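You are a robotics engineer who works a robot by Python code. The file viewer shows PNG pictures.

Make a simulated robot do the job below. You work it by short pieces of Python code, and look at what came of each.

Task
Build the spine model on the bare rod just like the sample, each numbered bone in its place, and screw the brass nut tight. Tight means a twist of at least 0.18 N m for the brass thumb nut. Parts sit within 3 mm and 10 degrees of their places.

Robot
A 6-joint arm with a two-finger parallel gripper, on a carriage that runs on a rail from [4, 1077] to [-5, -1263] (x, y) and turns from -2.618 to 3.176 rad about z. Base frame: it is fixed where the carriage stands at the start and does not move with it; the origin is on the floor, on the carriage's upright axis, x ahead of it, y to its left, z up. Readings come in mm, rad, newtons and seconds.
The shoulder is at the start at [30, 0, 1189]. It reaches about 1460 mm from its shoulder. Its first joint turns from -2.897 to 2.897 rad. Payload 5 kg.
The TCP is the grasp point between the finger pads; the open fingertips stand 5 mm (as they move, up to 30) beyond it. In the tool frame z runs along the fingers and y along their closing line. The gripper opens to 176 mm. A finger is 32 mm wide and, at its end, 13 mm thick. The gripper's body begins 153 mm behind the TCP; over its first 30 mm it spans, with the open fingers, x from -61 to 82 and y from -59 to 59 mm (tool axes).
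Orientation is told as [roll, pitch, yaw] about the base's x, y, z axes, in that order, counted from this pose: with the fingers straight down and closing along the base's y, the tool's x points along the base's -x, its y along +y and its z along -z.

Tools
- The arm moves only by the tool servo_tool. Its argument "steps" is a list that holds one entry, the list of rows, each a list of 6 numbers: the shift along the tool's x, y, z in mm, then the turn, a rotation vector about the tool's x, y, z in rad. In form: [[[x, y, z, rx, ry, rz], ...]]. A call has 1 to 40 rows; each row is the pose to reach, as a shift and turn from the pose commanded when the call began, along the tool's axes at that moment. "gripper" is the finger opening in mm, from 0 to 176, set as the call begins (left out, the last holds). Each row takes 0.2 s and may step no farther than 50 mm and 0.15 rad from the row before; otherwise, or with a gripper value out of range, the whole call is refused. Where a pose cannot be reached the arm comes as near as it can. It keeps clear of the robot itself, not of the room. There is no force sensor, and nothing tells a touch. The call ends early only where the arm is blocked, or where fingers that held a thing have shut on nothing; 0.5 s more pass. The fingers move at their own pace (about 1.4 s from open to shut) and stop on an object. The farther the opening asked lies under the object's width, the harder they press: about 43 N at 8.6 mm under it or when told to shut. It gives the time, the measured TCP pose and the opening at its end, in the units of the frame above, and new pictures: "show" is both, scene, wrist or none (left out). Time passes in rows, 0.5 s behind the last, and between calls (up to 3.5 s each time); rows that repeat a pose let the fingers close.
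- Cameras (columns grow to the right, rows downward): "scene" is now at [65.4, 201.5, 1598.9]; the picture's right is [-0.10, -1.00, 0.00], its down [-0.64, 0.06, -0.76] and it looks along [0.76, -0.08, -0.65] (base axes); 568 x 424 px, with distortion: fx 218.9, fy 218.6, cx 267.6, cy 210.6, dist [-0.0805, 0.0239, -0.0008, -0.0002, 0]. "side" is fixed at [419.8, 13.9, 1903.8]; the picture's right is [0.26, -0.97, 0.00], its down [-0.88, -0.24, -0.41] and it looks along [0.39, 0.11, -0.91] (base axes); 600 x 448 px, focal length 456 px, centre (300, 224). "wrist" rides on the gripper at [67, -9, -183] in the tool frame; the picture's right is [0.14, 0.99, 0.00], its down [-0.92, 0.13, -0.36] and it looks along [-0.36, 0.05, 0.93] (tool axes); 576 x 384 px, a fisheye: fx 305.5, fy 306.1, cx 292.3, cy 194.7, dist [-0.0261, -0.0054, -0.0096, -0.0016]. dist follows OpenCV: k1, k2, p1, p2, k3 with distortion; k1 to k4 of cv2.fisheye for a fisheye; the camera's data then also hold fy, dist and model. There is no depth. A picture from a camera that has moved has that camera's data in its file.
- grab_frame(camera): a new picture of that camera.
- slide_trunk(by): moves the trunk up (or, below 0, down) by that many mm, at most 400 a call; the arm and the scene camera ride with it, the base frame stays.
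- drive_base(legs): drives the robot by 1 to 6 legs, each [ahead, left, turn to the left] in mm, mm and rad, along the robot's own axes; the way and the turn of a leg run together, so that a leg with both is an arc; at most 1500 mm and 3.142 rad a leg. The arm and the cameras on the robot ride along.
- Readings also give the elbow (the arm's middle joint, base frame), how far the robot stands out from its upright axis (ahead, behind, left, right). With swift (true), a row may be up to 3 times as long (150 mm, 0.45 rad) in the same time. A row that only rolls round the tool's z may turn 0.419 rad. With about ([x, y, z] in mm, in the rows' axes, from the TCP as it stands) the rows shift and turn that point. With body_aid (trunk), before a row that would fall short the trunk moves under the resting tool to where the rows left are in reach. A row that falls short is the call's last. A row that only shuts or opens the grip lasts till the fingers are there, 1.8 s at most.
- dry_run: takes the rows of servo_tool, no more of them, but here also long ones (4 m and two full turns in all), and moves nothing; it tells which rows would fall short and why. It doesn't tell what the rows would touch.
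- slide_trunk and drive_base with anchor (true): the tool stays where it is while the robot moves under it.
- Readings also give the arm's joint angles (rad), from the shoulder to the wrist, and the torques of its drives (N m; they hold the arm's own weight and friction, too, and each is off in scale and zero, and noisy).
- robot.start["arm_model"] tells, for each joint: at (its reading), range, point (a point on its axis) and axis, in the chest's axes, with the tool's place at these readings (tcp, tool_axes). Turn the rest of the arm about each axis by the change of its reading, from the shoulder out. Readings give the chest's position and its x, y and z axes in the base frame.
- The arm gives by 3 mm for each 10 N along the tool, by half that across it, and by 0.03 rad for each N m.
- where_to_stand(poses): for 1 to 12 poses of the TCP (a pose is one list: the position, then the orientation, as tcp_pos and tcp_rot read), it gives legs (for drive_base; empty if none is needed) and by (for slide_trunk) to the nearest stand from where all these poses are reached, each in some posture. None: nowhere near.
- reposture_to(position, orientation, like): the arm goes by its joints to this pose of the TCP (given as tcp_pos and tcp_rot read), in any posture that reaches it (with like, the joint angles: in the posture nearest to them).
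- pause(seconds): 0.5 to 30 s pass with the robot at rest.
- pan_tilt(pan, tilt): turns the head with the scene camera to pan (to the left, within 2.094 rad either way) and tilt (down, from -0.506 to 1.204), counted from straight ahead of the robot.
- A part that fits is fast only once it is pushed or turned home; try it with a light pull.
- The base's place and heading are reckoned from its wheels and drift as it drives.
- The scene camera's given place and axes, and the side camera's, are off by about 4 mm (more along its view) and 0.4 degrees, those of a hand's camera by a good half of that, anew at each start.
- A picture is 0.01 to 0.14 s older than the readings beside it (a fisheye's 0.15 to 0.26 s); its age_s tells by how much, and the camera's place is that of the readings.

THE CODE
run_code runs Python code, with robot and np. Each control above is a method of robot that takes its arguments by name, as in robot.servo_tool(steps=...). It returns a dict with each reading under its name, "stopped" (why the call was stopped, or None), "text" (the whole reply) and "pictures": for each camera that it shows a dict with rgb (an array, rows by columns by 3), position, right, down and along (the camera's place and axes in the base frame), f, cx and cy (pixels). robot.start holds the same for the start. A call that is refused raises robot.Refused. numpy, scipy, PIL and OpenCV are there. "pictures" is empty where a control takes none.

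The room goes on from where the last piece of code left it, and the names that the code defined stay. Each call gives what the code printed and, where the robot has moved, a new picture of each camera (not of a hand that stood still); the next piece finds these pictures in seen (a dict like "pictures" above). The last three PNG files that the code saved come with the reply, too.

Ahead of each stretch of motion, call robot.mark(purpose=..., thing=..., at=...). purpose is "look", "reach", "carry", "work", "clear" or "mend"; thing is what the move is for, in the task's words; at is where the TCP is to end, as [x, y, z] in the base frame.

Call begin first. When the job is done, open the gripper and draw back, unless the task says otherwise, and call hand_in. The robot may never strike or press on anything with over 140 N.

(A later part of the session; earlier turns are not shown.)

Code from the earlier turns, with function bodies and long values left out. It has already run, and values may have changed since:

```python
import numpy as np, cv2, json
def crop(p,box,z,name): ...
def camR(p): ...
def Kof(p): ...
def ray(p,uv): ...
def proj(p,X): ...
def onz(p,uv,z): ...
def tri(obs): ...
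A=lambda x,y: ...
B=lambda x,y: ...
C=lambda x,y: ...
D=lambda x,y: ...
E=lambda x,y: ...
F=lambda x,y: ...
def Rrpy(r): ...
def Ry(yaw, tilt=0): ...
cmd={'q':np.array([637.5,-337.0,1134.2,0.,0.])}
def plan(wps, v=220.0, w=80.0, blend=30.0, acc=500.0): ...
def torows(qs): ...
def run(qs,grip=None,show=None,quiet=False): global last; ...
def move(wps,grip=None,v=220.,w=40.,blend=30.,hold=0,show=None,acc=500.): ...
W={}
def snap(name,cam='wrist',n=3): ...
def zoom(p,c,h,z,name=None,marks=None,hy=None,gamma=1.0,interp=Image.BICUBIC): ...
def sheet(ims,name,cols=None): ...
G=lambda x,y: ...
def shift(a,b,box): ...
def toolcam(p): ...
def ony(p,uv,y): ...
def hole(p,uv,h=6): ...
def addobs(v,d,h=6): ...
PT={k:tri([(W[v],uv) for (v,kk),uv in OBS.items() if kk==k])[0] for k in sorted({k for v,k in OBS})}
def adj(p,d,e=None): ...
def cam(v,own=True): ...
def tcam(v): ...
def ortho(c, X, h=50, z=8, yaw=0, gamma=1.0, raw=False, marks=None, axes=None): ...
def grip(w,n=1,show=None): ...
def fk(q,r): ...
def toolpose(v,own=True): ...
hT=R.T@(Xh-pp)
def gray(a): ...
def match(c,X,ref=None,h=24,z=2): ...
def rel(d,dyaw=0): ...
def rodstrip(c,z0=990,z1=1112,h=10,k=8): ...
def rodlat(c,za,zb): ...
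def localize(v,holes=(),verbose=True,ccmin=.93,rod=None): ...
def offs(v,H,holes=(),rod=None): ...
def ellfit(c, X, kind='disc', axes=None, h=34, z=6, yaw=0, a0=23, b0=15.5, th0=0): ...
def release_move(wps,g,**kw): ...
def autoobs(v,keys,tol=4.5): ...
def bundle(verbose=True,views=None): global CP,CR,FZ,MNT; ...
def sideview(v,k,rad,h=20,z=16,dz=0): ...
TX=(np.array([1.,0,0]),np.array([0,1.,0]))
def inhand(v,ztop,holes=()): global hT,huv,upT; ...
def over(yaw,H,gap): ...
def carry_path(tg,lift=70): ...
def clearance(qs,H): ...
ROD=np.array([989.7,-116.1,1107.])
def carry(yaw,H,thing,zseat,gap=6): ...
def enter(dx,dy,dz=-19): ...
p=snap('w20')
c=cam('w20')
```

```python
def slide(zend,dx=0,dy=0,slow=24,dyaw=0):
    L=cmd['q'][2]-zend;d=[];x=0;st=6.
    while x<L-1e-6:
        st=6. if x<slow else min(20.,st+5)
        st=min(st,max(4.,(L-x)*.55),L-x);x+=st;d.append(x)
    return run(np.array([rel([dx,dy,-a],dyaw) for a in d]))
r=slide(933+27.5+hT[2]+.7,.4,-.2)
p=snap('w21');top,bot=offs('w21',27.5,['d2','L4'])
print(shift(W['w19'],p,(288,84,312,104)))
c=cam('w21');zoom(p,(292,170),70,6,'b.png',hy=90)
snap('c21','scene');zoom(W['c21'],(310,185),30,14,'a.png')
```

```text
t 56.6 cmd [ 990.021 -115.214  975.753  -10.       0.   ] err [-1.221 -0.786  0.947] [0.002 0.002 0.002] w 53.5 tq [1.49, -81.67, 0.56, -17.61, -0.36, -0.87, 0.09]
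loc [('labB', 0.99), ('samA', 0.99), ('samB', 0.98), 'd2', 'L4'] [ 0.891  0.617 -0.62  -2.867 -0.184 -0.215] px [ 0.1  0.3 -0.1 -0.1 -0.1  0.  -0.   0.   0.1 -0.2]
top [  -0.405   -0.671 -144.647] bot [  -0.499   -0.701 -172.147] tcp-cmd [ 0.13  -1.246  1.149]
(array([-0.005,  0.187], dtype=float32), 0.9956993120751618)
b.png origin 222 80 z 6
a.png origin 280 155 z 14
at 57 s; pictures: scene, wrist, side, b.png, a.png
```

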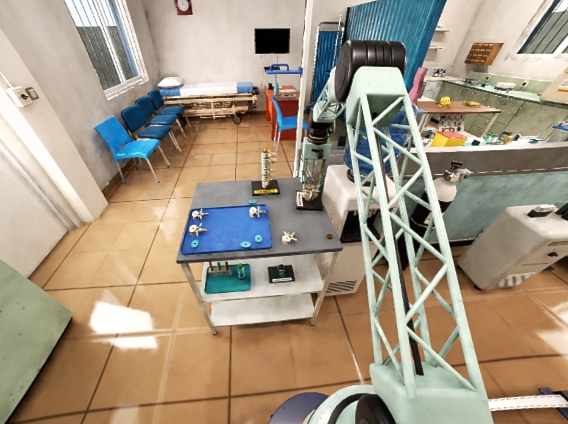

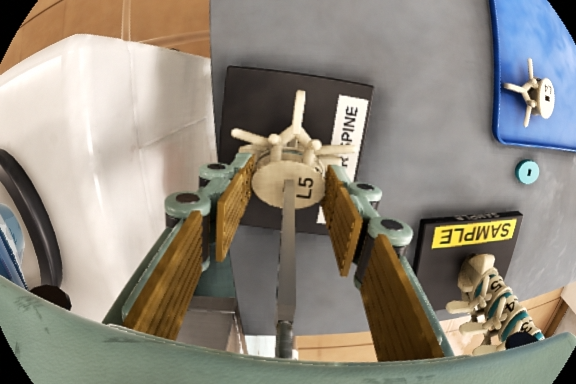

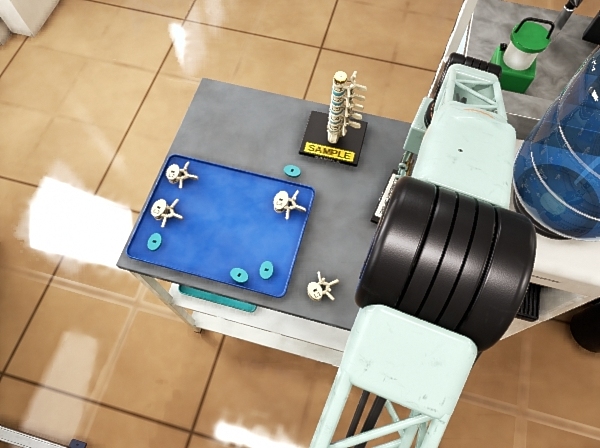

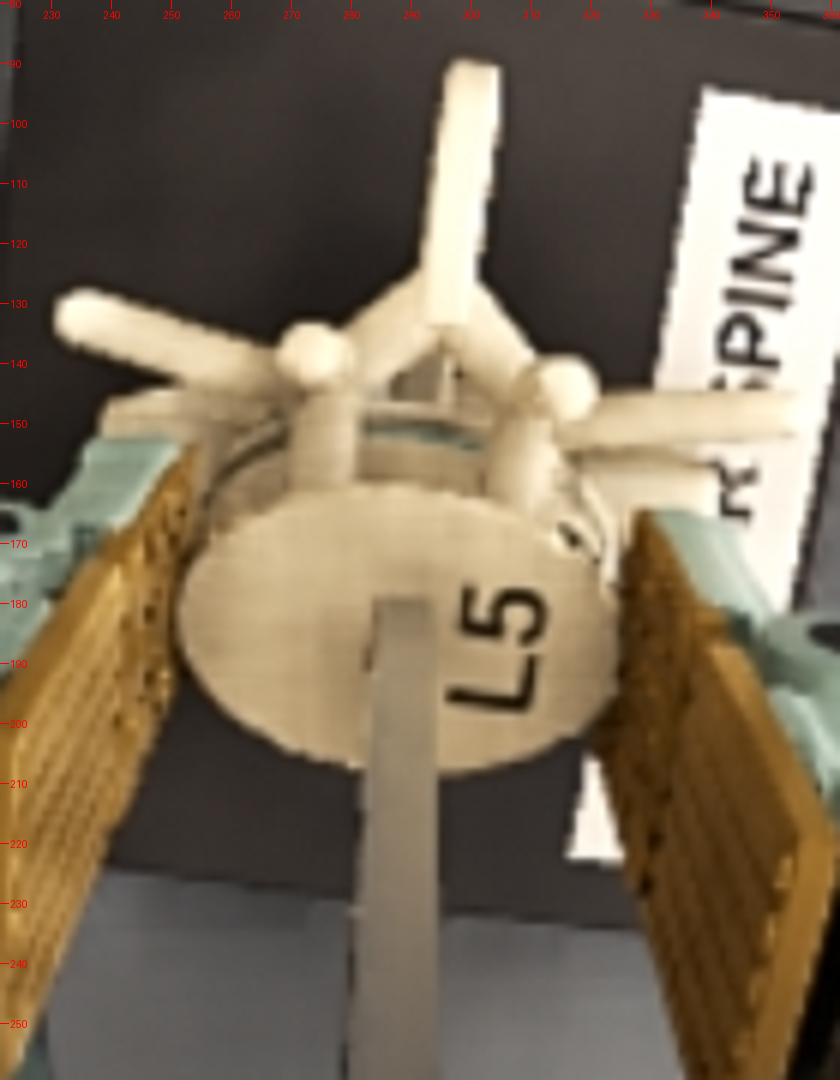

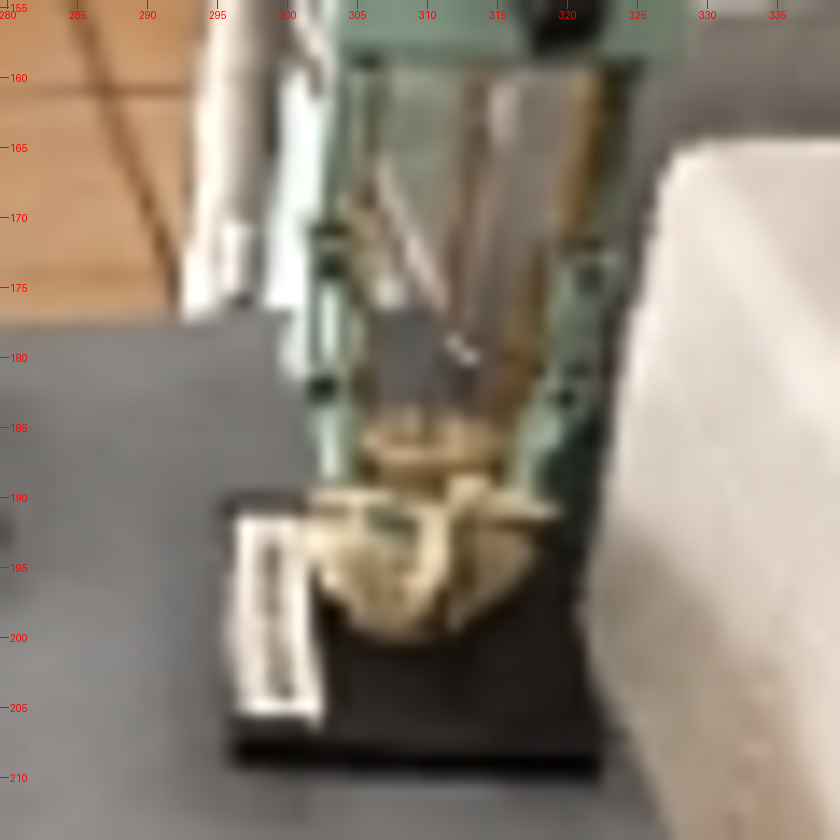

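```python
robot.mark(purpose='clear',thing='bone L5',at=list(map(float,rel([-70,0,45])[:3])))
r=grip(72)
robot.mark(purpose='reach',thing='second disc',at=[731.3,177.9,893.8])
r=move([rel([0,0,45]),rel([-85,5,45]),(*PT['d3'][:2],965,6.2,0),(*PT['d3'][:2],925,6.2,0)],v=230,blend=[20,45,30],hold=1)
p=snap('w22');snap('c22','scene');snap('s22','side')
pp,R=localize('w22',['L1','d3','d4','L4','L3','L2']);c=cam('w22');print(pp-cmd['q'][:3])
print(ellfit(c,PT['d3'],th0=6))
def fingers(op,off=0): return [[(off-16,sg*op/2),(off+16,sg*op/2),(off+16,sg*(op/2+14)),(off-16,sg*(op/2+14)),(off-16,sg*op/2)] for sg in (1,-1)]
ortho(cam('w17'),PT['d3'],70,6,yaw=6.2,marks=fingers(44)).save('b.png');zoom(W['c22'],(310,185),30,14,'a.png')
```

```text
t 57.4 cmd [ 990.021 -115.214  975.753  -10.       0.   ] err [-0.121  0.414 -0.953] [ 0.002 -0.     0.004] w 72.4 tq [1.24, -84.72, 0.89, -17.78, 0.08, 0.2, 0.22]
t 60.9 cmd [731.349 177.876 925.      6.2     0.   ] err [ 2.051  1.424 -0.8  ] [-0.001 -0.003 -0.004] w 72.4 tq [1.17, -67.06, 0.36, -11.57, 0.08, 0.06, 0.11]
loc ['L1', 'd3', 'd4', 'L4', 'L3'] [ 0.867  1.64   0.45  -3.212  0.828  1.743] px [-0.3 -0.   0.1 -0.2 -0.1  0.1  0.4  0.1 -0.2  0.1]
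[ 1.059  0.826 -0.296]
[ 0.306  0.25  22.315 15.878  5.455  0.154]
a.png origin 280 155 z 14
at 61 s; pictures: scene, wrist, side, b.png, a.png
```

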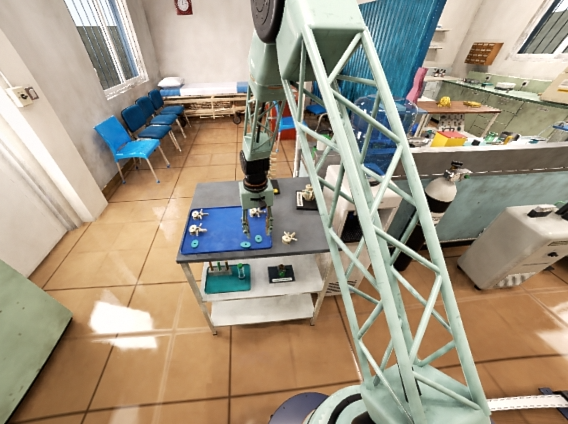

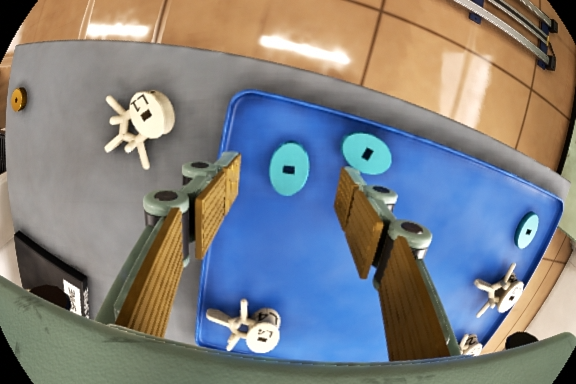

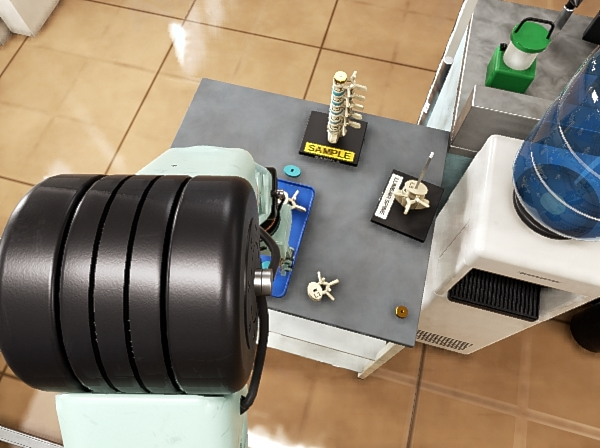

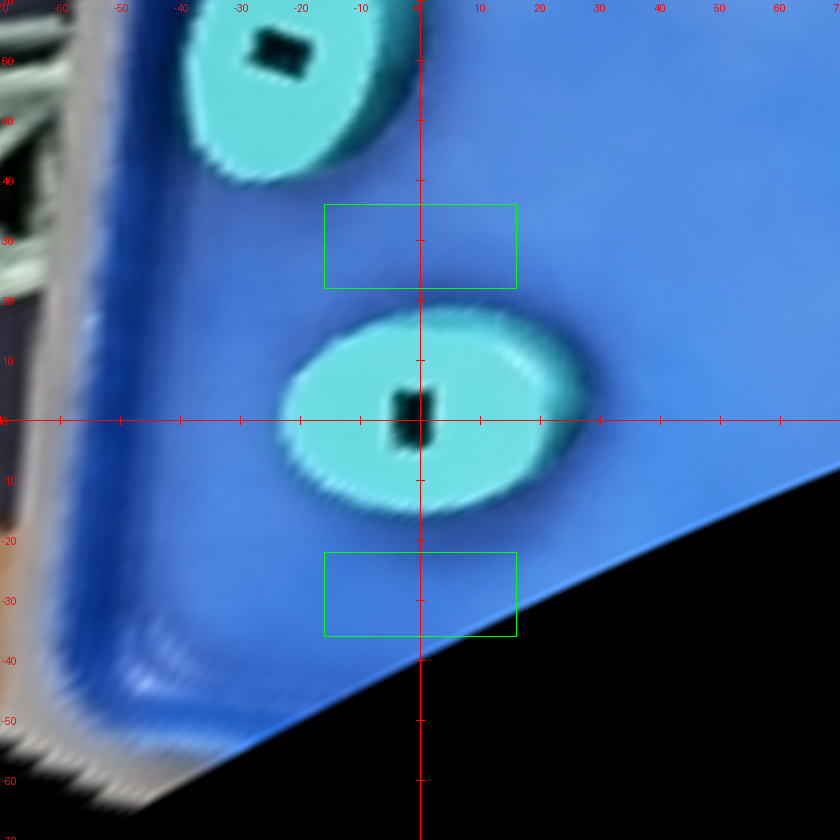

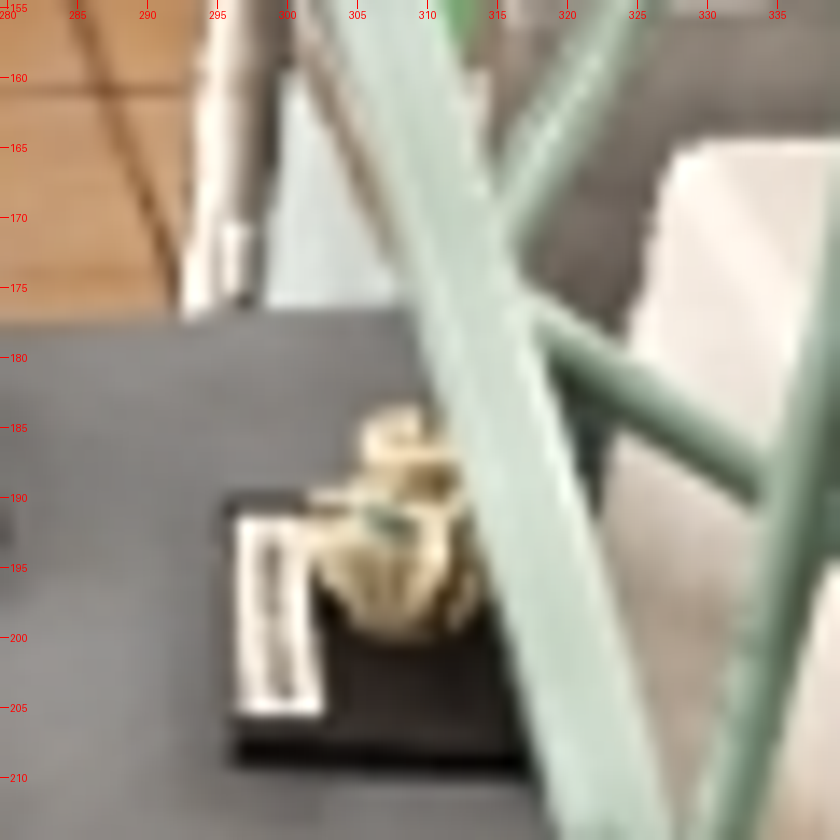

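```python
r=move([(730.6,177.2,893.8,5.8,0)],grip=44,v=42)
r=grip(15)
p=snap('w23');inhand('w23',871.1,['L1','d4','L4','L3','d5'])
e=ellfit(tcam('w23'),hT,axes=TX,a0=22,th0=0);print(e)
assert 29<r['width']<33 and abs(e[4])<3
r=carry(80,9,'second disc',960.5,gap=5)
p=snap('w24');top,bot=offs('w24',9,['d2','L4','L1','nut','d4'])
c=cam('w24');sheet([zoom(W['w23'],(290,170),30,10,hy=50),zoom(p,(290,170),30,10,hy=50,marks=[proj(c,ROD),proj(c,[*ROD[:2],960.5])])],'b.png')
```

```text
t 62.2 cmd [730.6 177.2 893.8   5.8   0. ] err [ 0.3 -1.   0. ] [ 0.001 -0.002  0.003] w 44.7 tq [1.6, -68.91, 0.18, -10.52, 0.01, -0.04, 0.23]
t 62.9 cmd [730.6 177.2 893.8   5.8   0. ] err [ 0.1 -1.1  0.1] [ 0.001 -0.002  0.003] w 31.3 tq [0.87, -68.09, 0.44, -10.98, 0.1, -0.04, 0.17]
loc ['L1', 'd4', 'L3', 'd5'] [-0.425  1.042 -0.173 -4.62   1.075  0.607] px [-0.1  0.   0.1 -0.  -0.1  0.  -0.  -0.1]
hole px [287.46  185.072] hT [-1.768 -0.453 23.175] up [ 0.001 -0.004 -1.   ]
[-0.242  0.328 22.52  15.225 -1.208  0.15 ]
[[119.0, 15.0], [87.0, 25.0], [54.0, 29.0], [24.0, 30.0], [3.0, 27.0], [2.0, 11.0], [2.0, 5.0]]
t 67.2 cmd [ 988.947 -117.763 1144.175   80.       0.   ] err [ 0.253 -1.837  1.125] [-0.001  0.002 -0.003] w 31.3 tq [1.59, -80.95, 0.65, -19.07, 0.19, -0.08, 0.15]
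loc [('samB', 0.94), 'd2', 'L4', 'L1', 'nut', 'd4'] [ 0.138 -0.178  0.232  1.223 -1.083  2.338] px [-0.2 -0.2  0.1  0.1  0.3  0.1  0.1 -0.  -0.2  0.1 -0.1 -0.1]
top [ 0.078 -1.737 14.47 ] bot [ 0.069 -1.744  5.47 ] tcp-cmd [-0.198 -1.71   0.472]
at 67 s; pictures: scene, wrist, side, b.png
```

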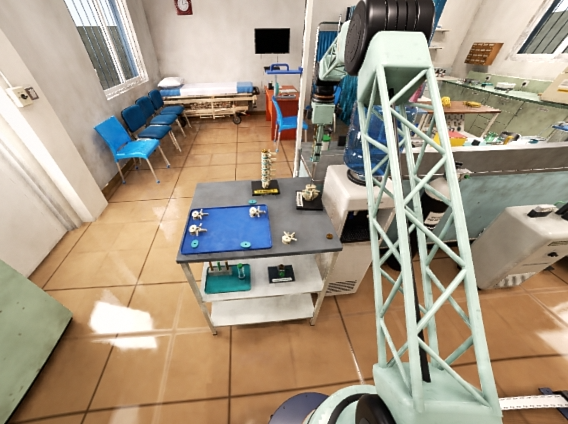

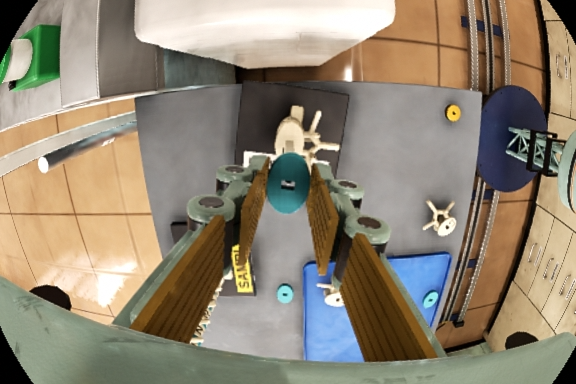

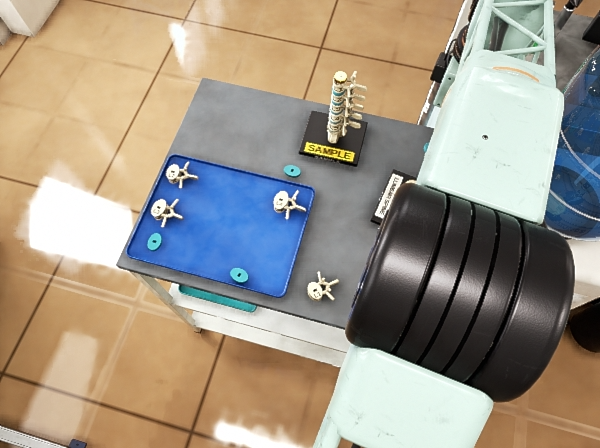

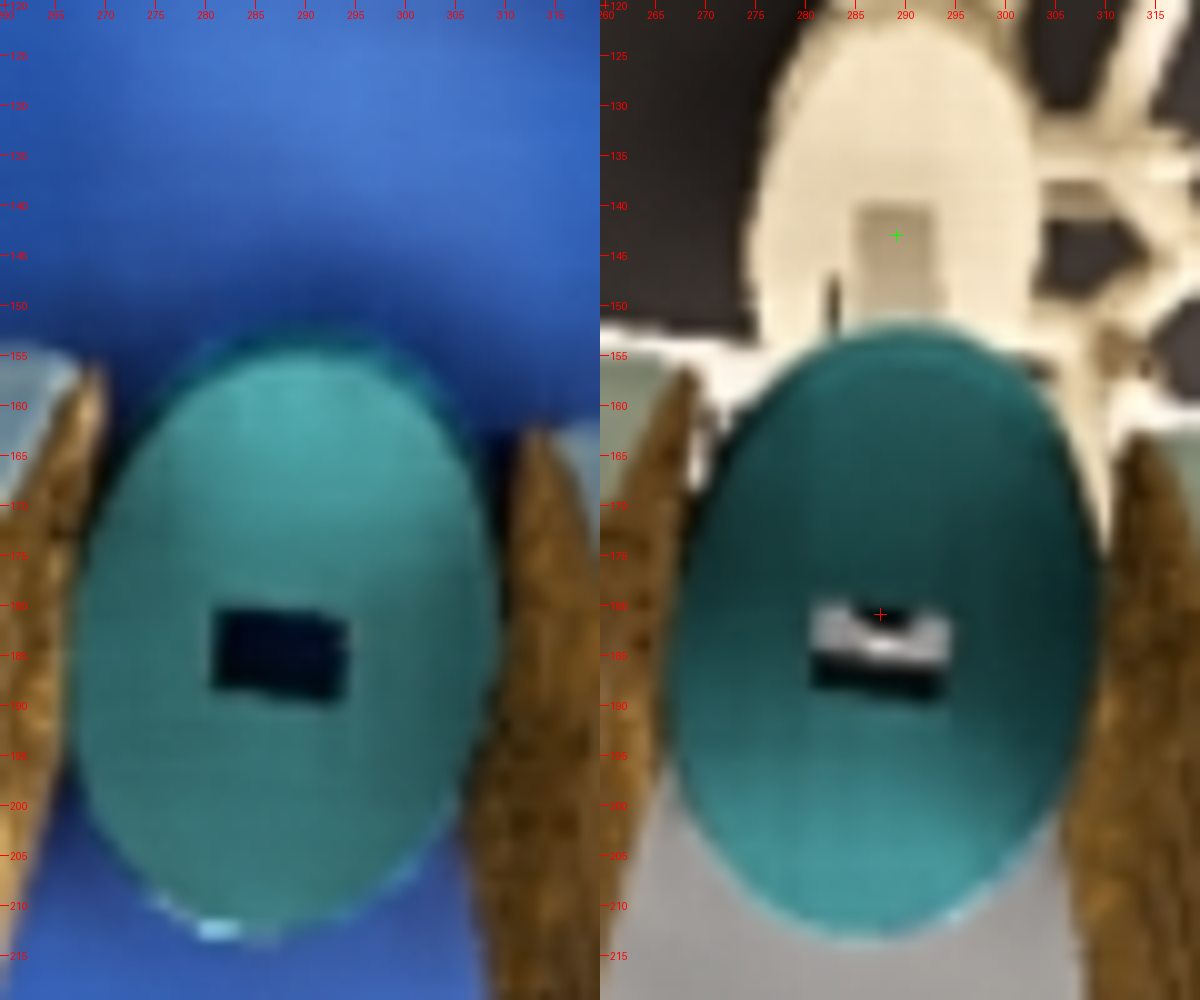

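```python
def enter(dx,dy,dz=-19,dyaw=0): return move([rel([dx,dy,-2],dyaw),rel([dx,dy,dz],dyaw)],v=22,w=20,blend=2)
r=enter(0,1.35,-17,-.8)
p=snap('w25');top,bot=offs('w25',9,['d2','L4','L1','nut','d4'])
c=cam('w25');sheet([zoom(p,(290,170),30,10,hy=50,marks=[proj(c,ROD),proj(c,[*ROD[:2],960.5])])],'b.png')
```

```text
t 68.6 cmd [ 989.181 -116.433 1127.175   79.2      0.   ] err [ 1.619 -0.767 -0.275] [-0.002  0.002  0.004] w 31.3 tq [0.86, -83.06, 1.32, -20.22, -0.07, 0.14, 0.14]
loc [('samB', 0.96), 'd2', 'L4', 'L1', 'nut', 'd4'] [ 0.409  0.205 -0.203  1.687 -0.438 -0.371] px [-0.3 -0.1  0.1  0.2  0.1 -0.   0.1 -0.   0.   0.1 -0.  -0.1]
top [ 0.962  0.382 -2.71 ] bot [  0.929   0.38  -11.71 ] tcp-cmd [ 0.847 -1.121  0.292]
at 69 s; pictures: scene, wrist, side, b.png
```

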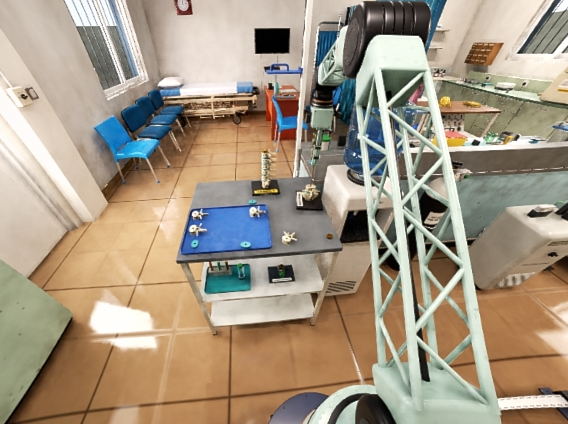

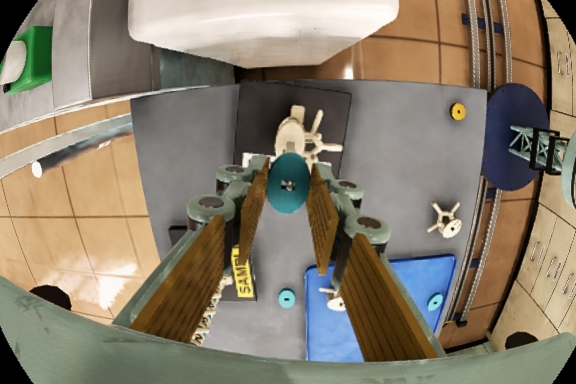

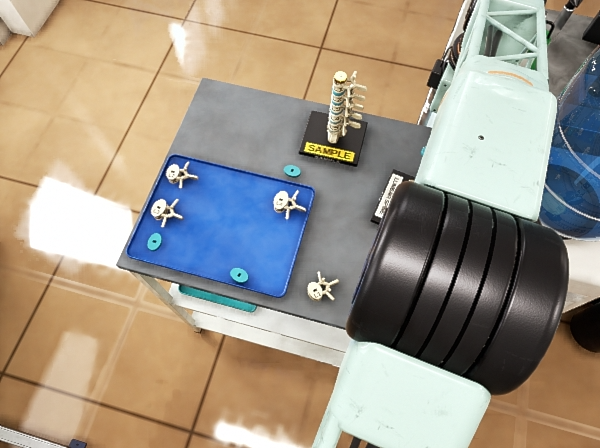

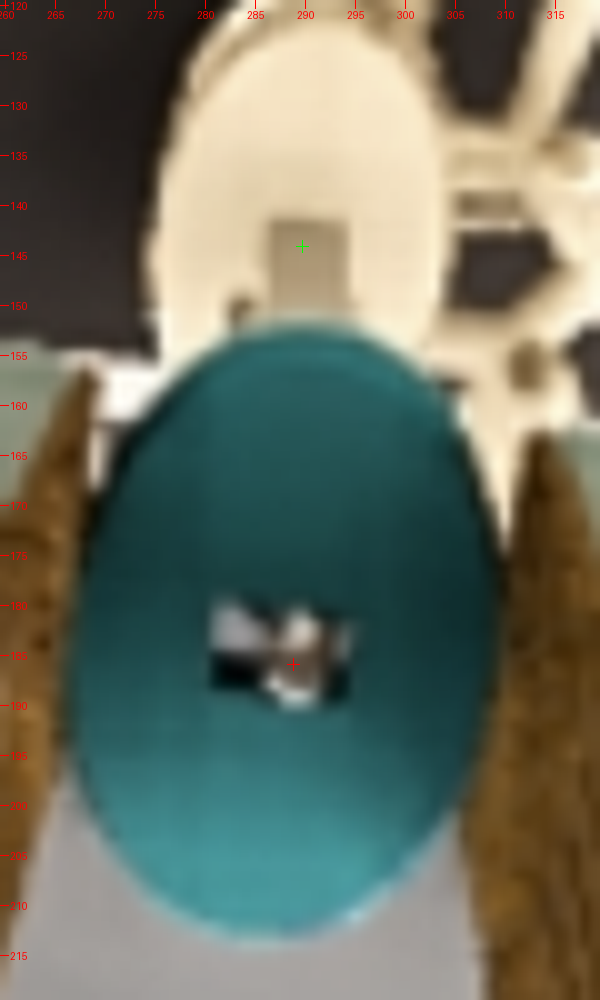

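```python
for a in [[('w12',G(1234,398)),('w5',G(1367,295)),('w3',G(727,110)),('w11',G(1178,376))],[('w12',G(1203,480)),('w5',G(1403,214)),('w3',G(664,88)),('w11',G(1148,449))]]:
    X,e=tri([(cam(v),uv) for v,uv in a]);print(X-PT['L4'],e)
X,e=tri([(cam(v),uv) for v,uv in [('w12',G(1251,315)),('w5',G(1312,340)),('w3',G(780,137)),('w11',G(1193,303))]]);print('transverse',X-PT['L4'],e)
sheet([zoom(W['w5'],(530,85),45,7),zoom(W['w12'],(490,175),45,7)],'a.png')
```

```text
[-16.479 -30.858   2.323] [array([1., 0.]), array([-0.3, -1.4]), array([ 0.2, -0.8]), array([ 0.3, -0.6])]
[ 11.173 -31.934   2.366] [array([-0.6,  1.3]), array([-0.8,  0.8]), array([ 0.3, -0.3]), array([0.2, 0.3])]
transverse [-41.891 -27.465  -7.323] [array([0.2, 0.5]), array([-0.2, -0.7]), array([ 0.7, -0.4]), array([0.3, 0. ])]
at 69 s; pictures: a.png
```

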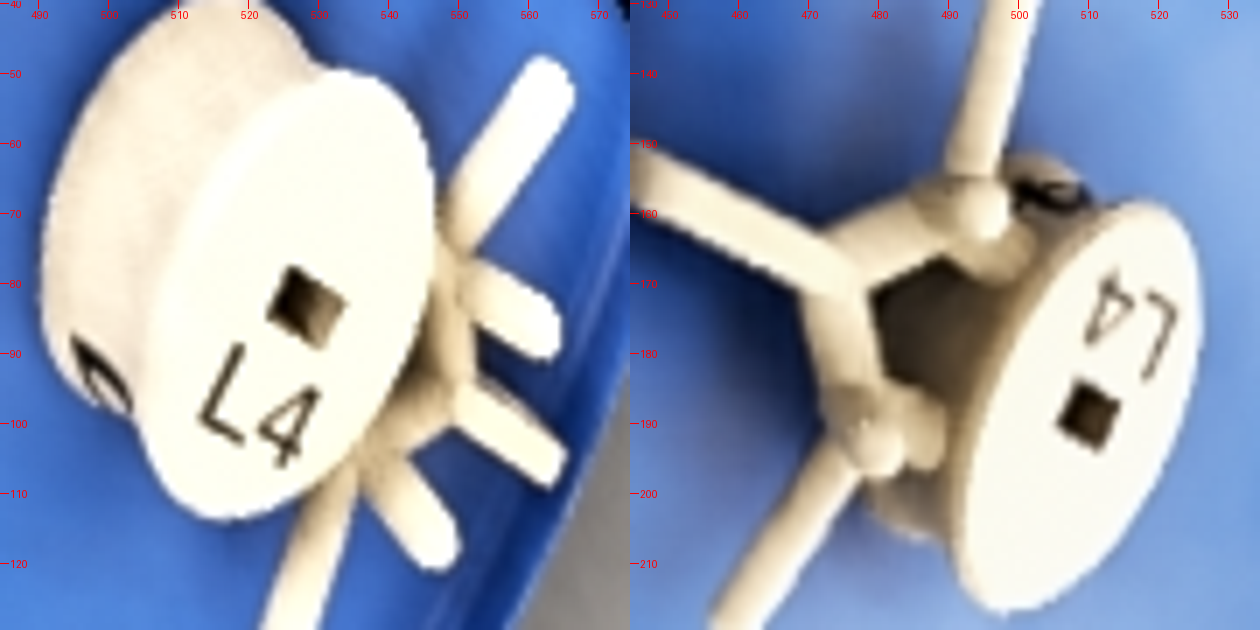

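```python
r=slide(998,-.7,-.3)
p=snap('w26');top,bot=offs('w26',9,['d2','L1','nut','d4'])
zoom(p,(290,190),50,6,'a.png',hy=80)
assert abs(r['tcp_pos'][2]-998)<3
robot.mark(purpose='clear',thing='second disc',at=list(map(float,rel([0,60,40])[:3])))
r=grip(72)
robot.mark(purpose='reach',thing='bone L4',at=[911.,193.4,897.])
r=move([rel([0,55,40]),(*PT['L4'][:2],985,86,0),(*PT['L4'][:2],938,86,0)],v=220,blend=[30,45],hold=1)
p=snap('w27');snap('c27','scene');snap('s27','side')
pp,R=localize('w27',['L4','d2','d4','L3','L2','d5']);c=cam('w27');print(pp-cmd['q'][:3])
print(ellfit(c,PT['L4'],'bone',a0=26,b0=17,th0=-4))
ortho(c,PT['L4'],70,6,yaw=-4).save('b.png')
```

```text
t 71.4 cmd [ 988.44  -116.607  998.      79.2      0.   ] err [ 0.76   0.707 -0.5  ] [-0.002  0.001  0.004] w 31.3 tq [1.73, -83.37, 0.51, -18.0, 0.13, -0.02, 0.14]
loc [('samB', 0.96), 'L1', 'nut', 'd4'] [ 0.275  0.112 -0.456 -1.218  2.198  2.255] px [-0.1 -0.2  0.3 -0.1 -0.2  0.2  0.1  0. ]
top [   0.039    1.261 -133.174] bot [   0.007    1.232 -142.174] tcp-cmd [ 0.844  0.144 -0.992]
a.png origin 240 110 z 6
t 72.3 cmd [ 988.44  -116.607  998.      79.2      0.   ] err [ 0.76   0.807 -0.9  ] [-0.002  0.001  0.004] w 71.1 tq [1.15, -84.19, 0.44, -17.47, 0.09, -0.03, 0.15]
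t 75.1 cmd [910.961 193.41  938.     86.      0.   ] err [-2.161 -0.41  -1.   ] [-0.002  0.002  0.002] w 71.1 tq [1.27, -80.19, 0.58, -15.88, -0.1, 0.03, 0.17]
loc [('samA', 0.99), ('samB', 0.97), 'L4', 'd2', 'd4'] [-0.939 -0.525  0.039 -0.385 -3.483 -0.118] px [ 0.1 -0.1 -0.1 -0.  -0.   0.1  0.   0.1 -0.  -0.2]
[-2.451 -0.151 -1.18 ]
[-0.168  0.071 25.21  16.734 -3.269  0.162]
at 75 s; pictures: scene, wrist, side, a.png, b.png
```

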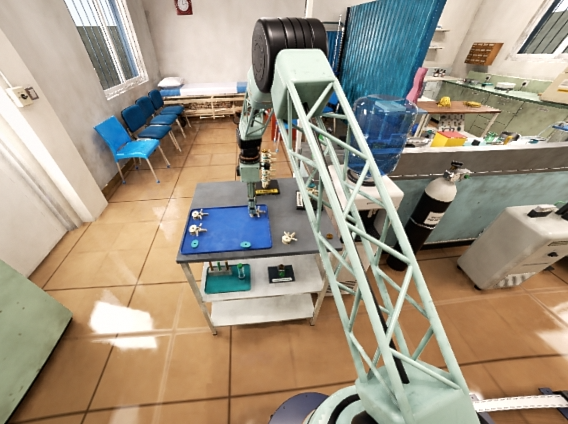

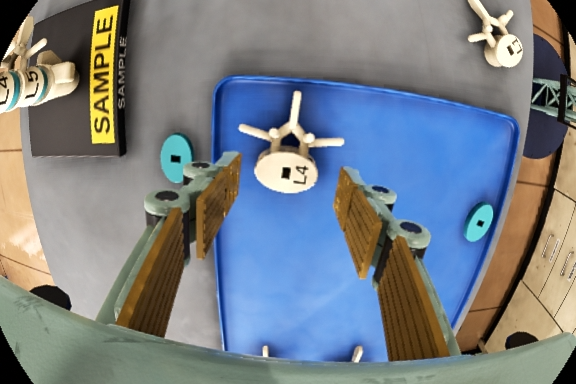

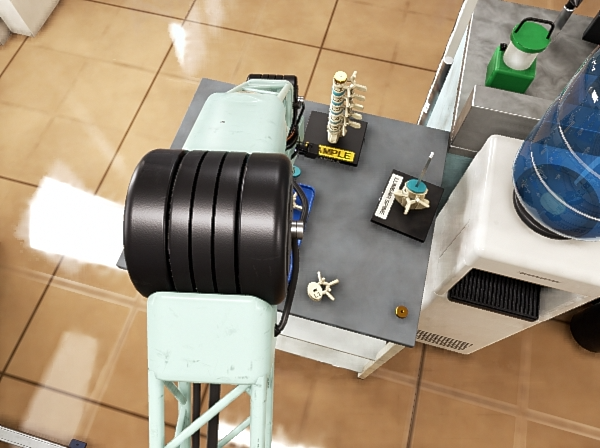

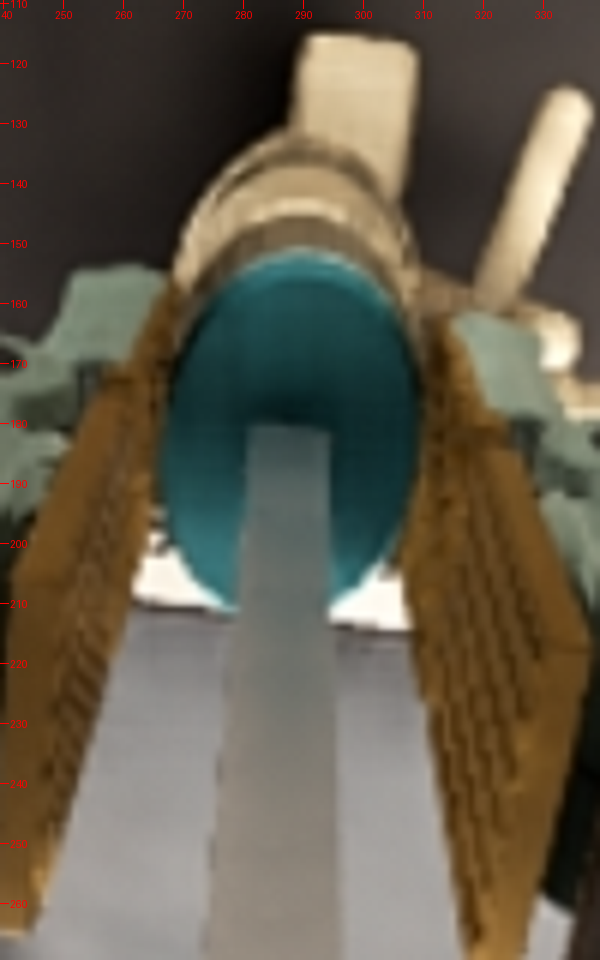

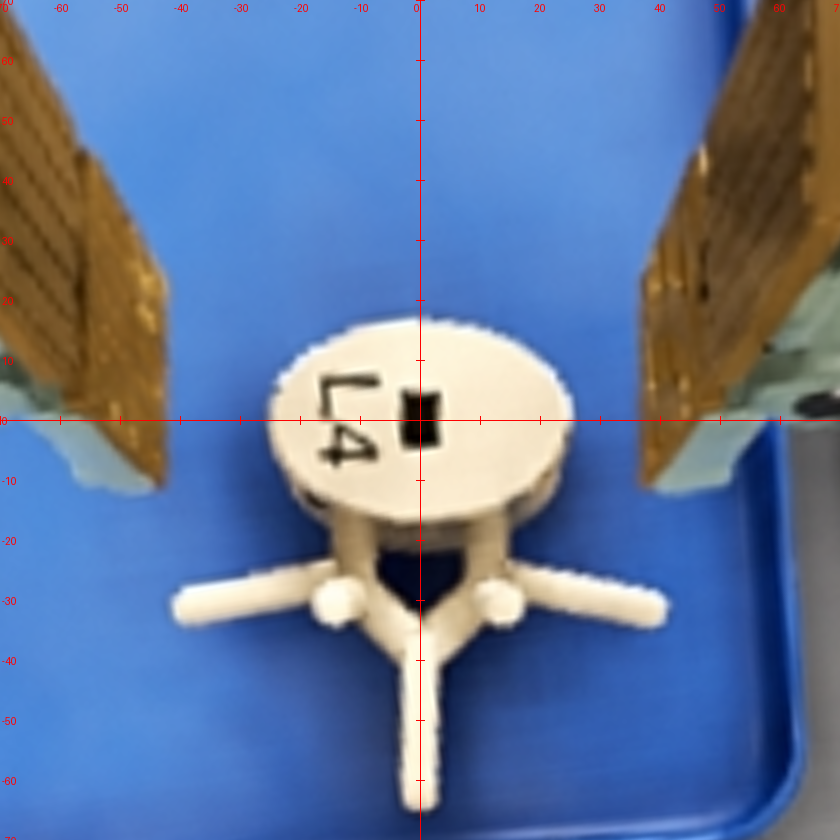

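```python
r=move([(912.3,193.6,900,86,0)],v=50)
r=grip(35)
p=snap('w28');inhand('w28',888.3,['d2','d4'])
e=ellfit(tcam('w28'),hT,'bone',axes=TX,a0=25,b0=16.7,th0=90);print(e)
assert 47<r['width']<54 and abs(e[4]-90)<3
r=carry(-10,26.3,'bone L4',969.5)
p=snap('w29');top,bot=offs('w29',26.3,['d2','L2','L3'])
print(hole(p,huv,13),shift(W['w28'],p,(268,172,312,200)))
c=cam('w29');zoom(p,(292,150),60,7,'b.png',hy=70,marks=[proj(c,[ROD,[*ROD[:2],969.5]])])
```

```text
t 76.4 cmd [912.3 193.6 900.   86.    0. ] err [-0.7 -0.3  0.9] [-0.002  0.002  0.002] w 71.1 tq [0.44, -81.17, -0.02, -15.98, 0.01, -0.04, 0.23]
t 77.2 cmd [912.3 193.6 900.   86.    0. ] err [-0.7 -0.3  0.9] [-0.002  0.002  0.002] w 50.9 tq [0.84, -81.36, 0.5, -14.66, -0.02, -0.17, 0.21]
loc [('samA', 0.98), ('samB', 0.97), 'd2', 'd4'] [-1.201  0.136 -0.836  1.295 -2.701 -0.603] px [ 0.1 -0.2  0.1  0.1 -0.1  0.1 -0.1 -0.1]
hole px [287.64  188.554] hT [-0.427 -0.349 12.25 ] up [ 0.001 -0.001 -1.   ]
[-0.106  0.025 24.38  16.751 90.487  0.204]
[[129.0, 9.0], [105.0, 22.0], [78.0, 29.0], [49.0, 30.0], [22.0, 31.0], [3.0, 28.0], [1.0, 12.0], [1.0, 6.0]]
t 81.7 cmd [ 989.34  -115.682 1151.55   -10.       0.   ] err [ 1.46   0.382 -1.05 ] [-0.004  0.004  0.002] w 50.9 tq [1.25, -81.71, -0.05, -19.75, 0.12, 0.01, 0.13]
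loc [('labB', 0.99), ('samA', 0.97), ('samB', 0.97), 'd2'] [-0.251  0.412 -0.251 -2.254 -4.114  0.461] px [-0.2  0.1 -0.1 -0.1  0.   0.   0.2 -0. ]
top [ 1.806 -0.368 31.409] bot [ 1.794 -0.464  5.109] tcp-cmd [ 1.727 -0.633 -0.893]
[287.676 188.639] (array([-0.002,  0.068], dtype=float32), 0.9893123997240526)
b.png origin 232 80 z 7
at 82 s; pictures: scene, wrist, side, b.png
```

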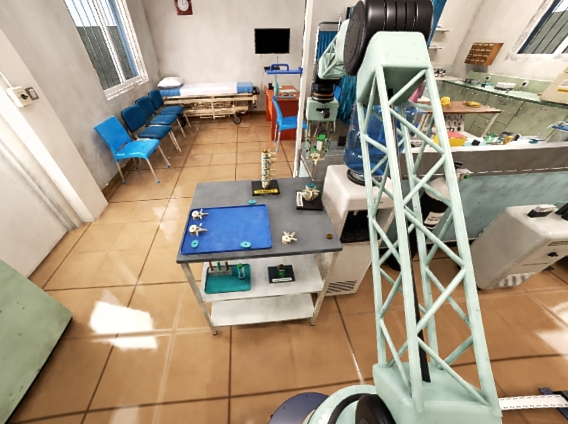

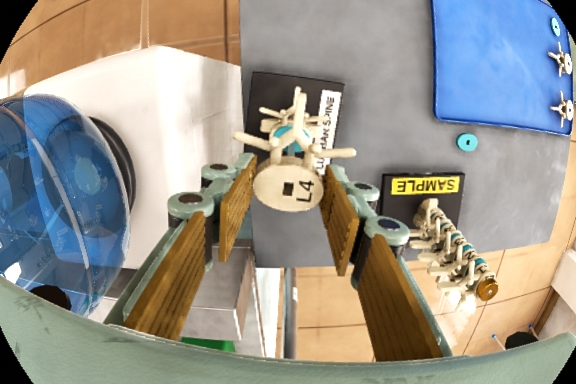

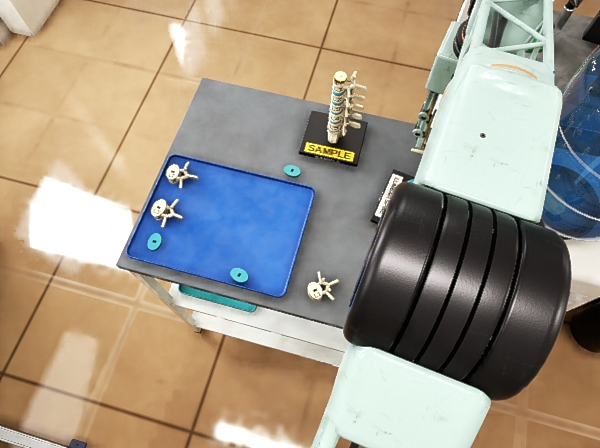

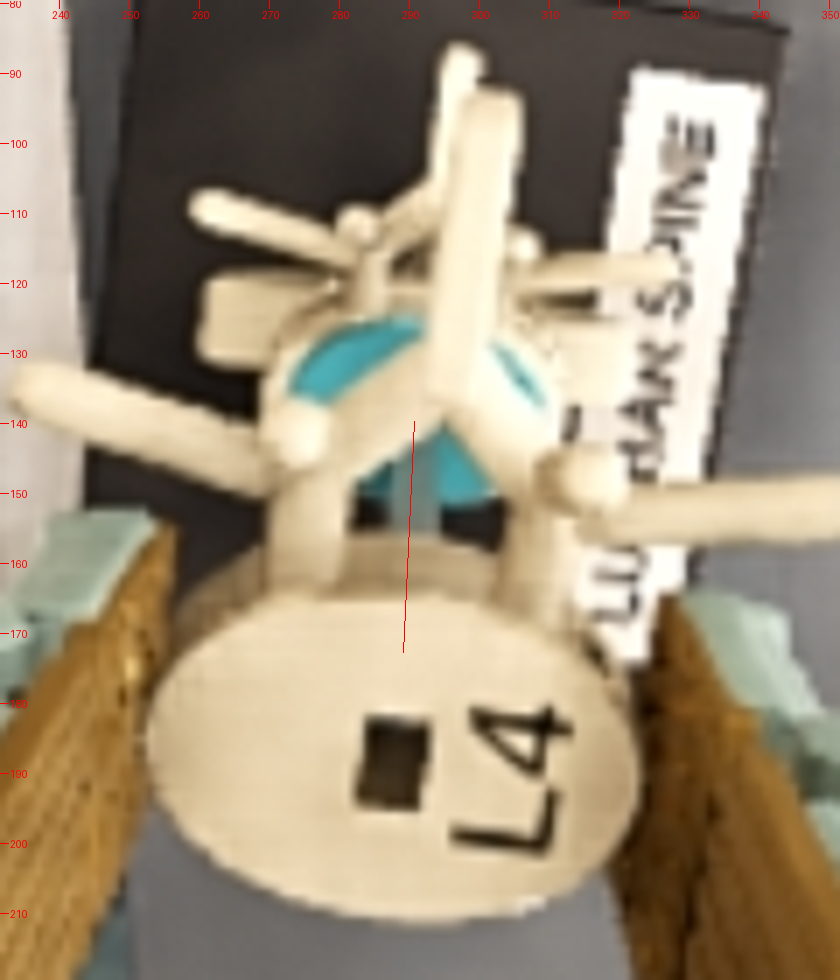

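```python
def went_in(r,a,b):
    sh=shift(W[a],W[b],(268,175,312,203));print('in-hand shift',sh)
    return abs(r['tcp_pos'][2]-cmd['q'][2])<2.2 and np.abs(sh[0]).max()<.5 and r['joint torques'][1]<-74
r=enter(-.8,.6,-18,.3)
p=snap('w30');top,bot=offs('w30',26.3,['d2'])
assert went_in(r,'w29','w30')
r=slide(969.5+26.3+hT[2]+.7,-.5*bot[0],-.5*bot[1])
p=snap('w31');top,bot=offs('w31',26.3,['d2'])
zoom(p,(292,170),70,6,'b.png',hy=90)
snap('c31','scene');zoom(W['c31'],(310,185),30,14,'a.png')
```

```text
t 83.2 cmd [ 988.656 -114.953 1133.55    -9.7      0.   ] err [ 0.744 -1.447 -0.15 ] [-0.002  0.003 -0.004] w 50.9 tq [1.23, -82.43, 0.75, -19.95, 0.18, 0.06, 0.05]
loc [('labB', 0.99), ('samA', 0.96), ('samB', 0.97), 'd2'] [ 0.129  0.185  0.432 -0.182 -2.692  0.24 ] px [-0.   0.1 -0.  -0.  -0.   0.1  0.1 -0.1]
top [ 0.208 -1.064 13.612] bot [  0.159  -1.088 -12.688] tcp-cmd [ 0.727 -1.808 -0.688]
in-hand shift (array([ 0.014, -0.062], dtype=float32), 0.9990020552834911)
t 85.9 cmd [ 988.672 -114.403 1008.75    -9.7      0.   ] err [-0.772 -1.197  0.35 ] [-0.003  0.001 -0.004] w 50.9 tq [-0.75, -85.02, 0.11, -19.98, 0.29, -1.19, 0.19]
loc [('labB', 0.99), ('samA', 0.98), ('samB', 0.98), 'd2'] [ 0.228 -0.055  0.77   0.903 -3.445  0.267] px [ 0.   0.2 -0.  -0.  -0.1  0.1  0.1 -0.1]
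top [  -0.107    0.094 -110.917] bot [  -0.106    0.095 -137.217] tcp-cmd [ 0.578 -1.169 -0.417]
b.png origin 222 80 z 6
a.png origin 280 155 z 14
at 86 s; pictures: scene, wrist, side, b.png, a.png
```

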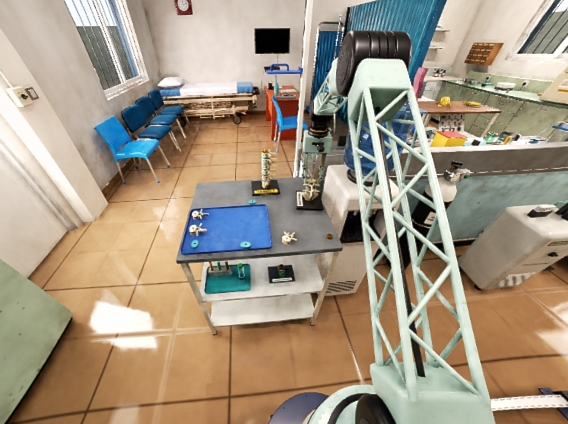

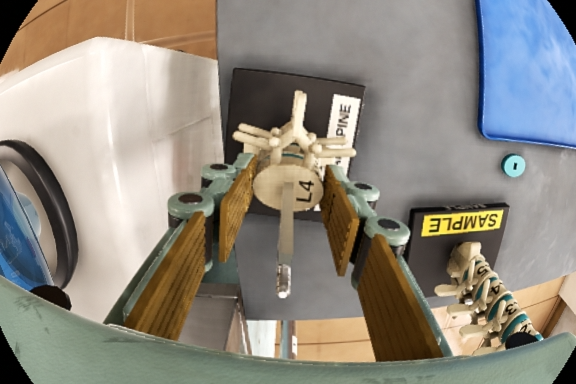

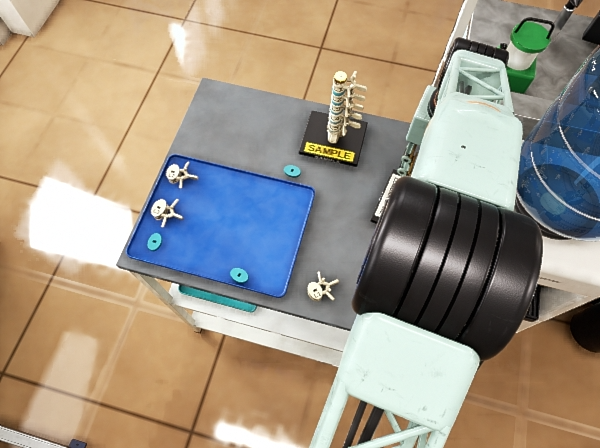

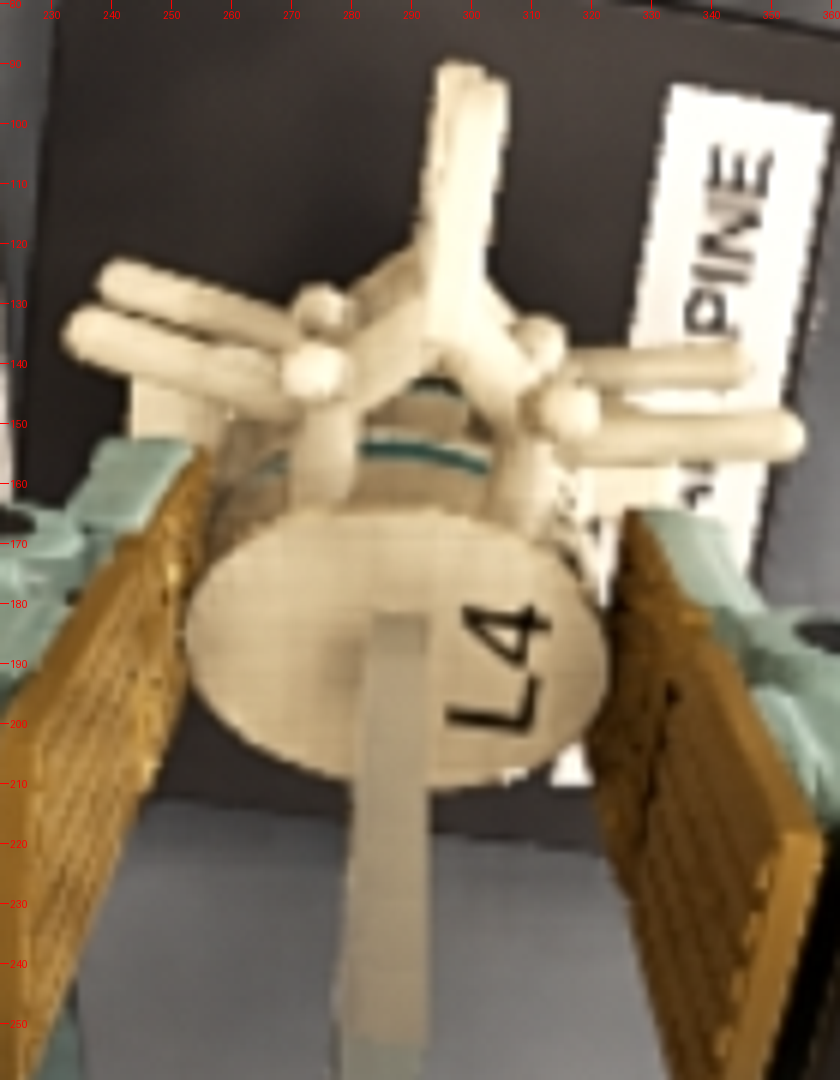

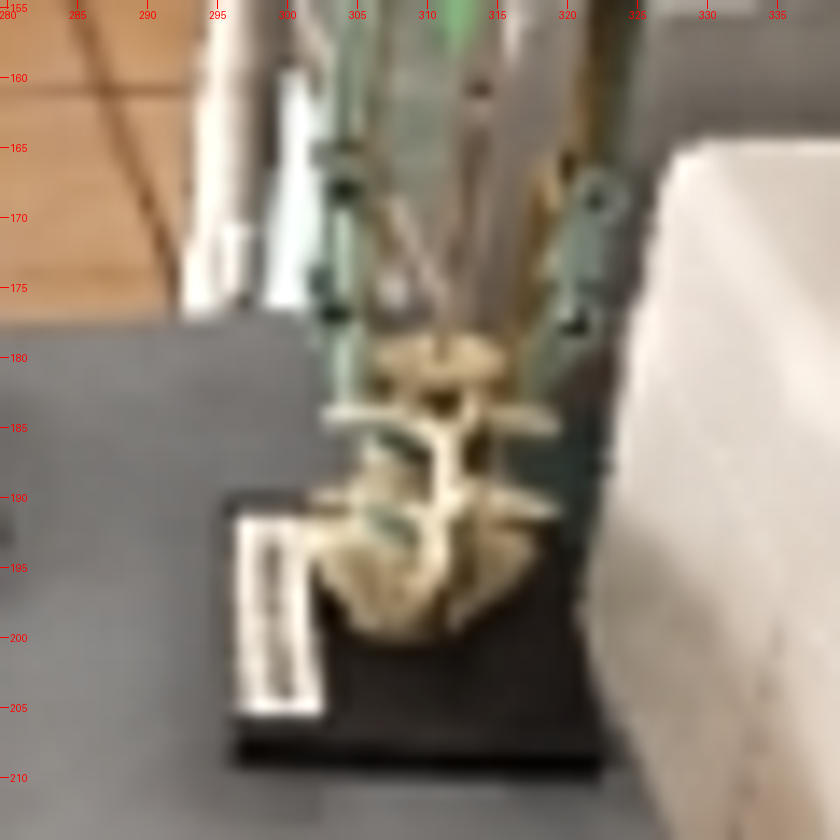

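```python
robot.mark(purpose='clear',thing='bone L4',at=list(map(float,rel([-70,0,45])[:3])))
r=grip(68)
robot.mark(purpose='reach',thing='third disc',at=[729.7,461.7,893.8])
r=move([rel([0,0,48]),rel([-80,10,48]),(*PT['d5'][:2],965,2,0),(*PT['d5'][:2],925,2,0)],v=235,blend=[20,45,30],hold=1)
p=snap('w32');snap('c32','scene');snap('s32','side')
pp,R=localize('w32',['d5','d4','L3','L2']);c=cam('w32');print(pp-cmd['q'][:3])
print(ellfit(c,PT['d5'],th0=2))
ortho(c,PT['d5'],70,5,yaw=2,marks=fingers(48)).save('b.png');sheet([zoom(W['c32'],(310,185),30,10),zoom(W['s32'],(412,190),50,6)],'a.png')
```

```text
t 86.6 cmd [ 988.672 -114.403 1008.75    -9.7      0.   ] err [ 1.428  0.303 -0.25 ] [-0.003  0.001 -0.004] w 68.5 tq [1.2, -85.23, 0.88, -17.89, 0.13, -0.14, 0.09]
t 90.8 cmd [729.665 461.71  925.      2.      0.   ] err [-0.465 -2.51  -0.1  ] [-0.001 -0.     0.004] w 68.5 tq [1.47, -76.5, 0.0, -13.93, 0.13, -0.01, 0.12]
loc ['d5', 'd4', 'L3', 'L2'] [ 0.326  2.529  1.684 -1.801  2.62  -7.687] px [ 0.3  0.  -0.2 -0.2 -0.2  0.2  0.2 -0.1]
[-1.012 -0.964  0.767]
[ 0.021  0.012 22.065 15.799  2.094  0.146]
at 91 s; pictures: scene, wrist, side, b.png, a.png
```

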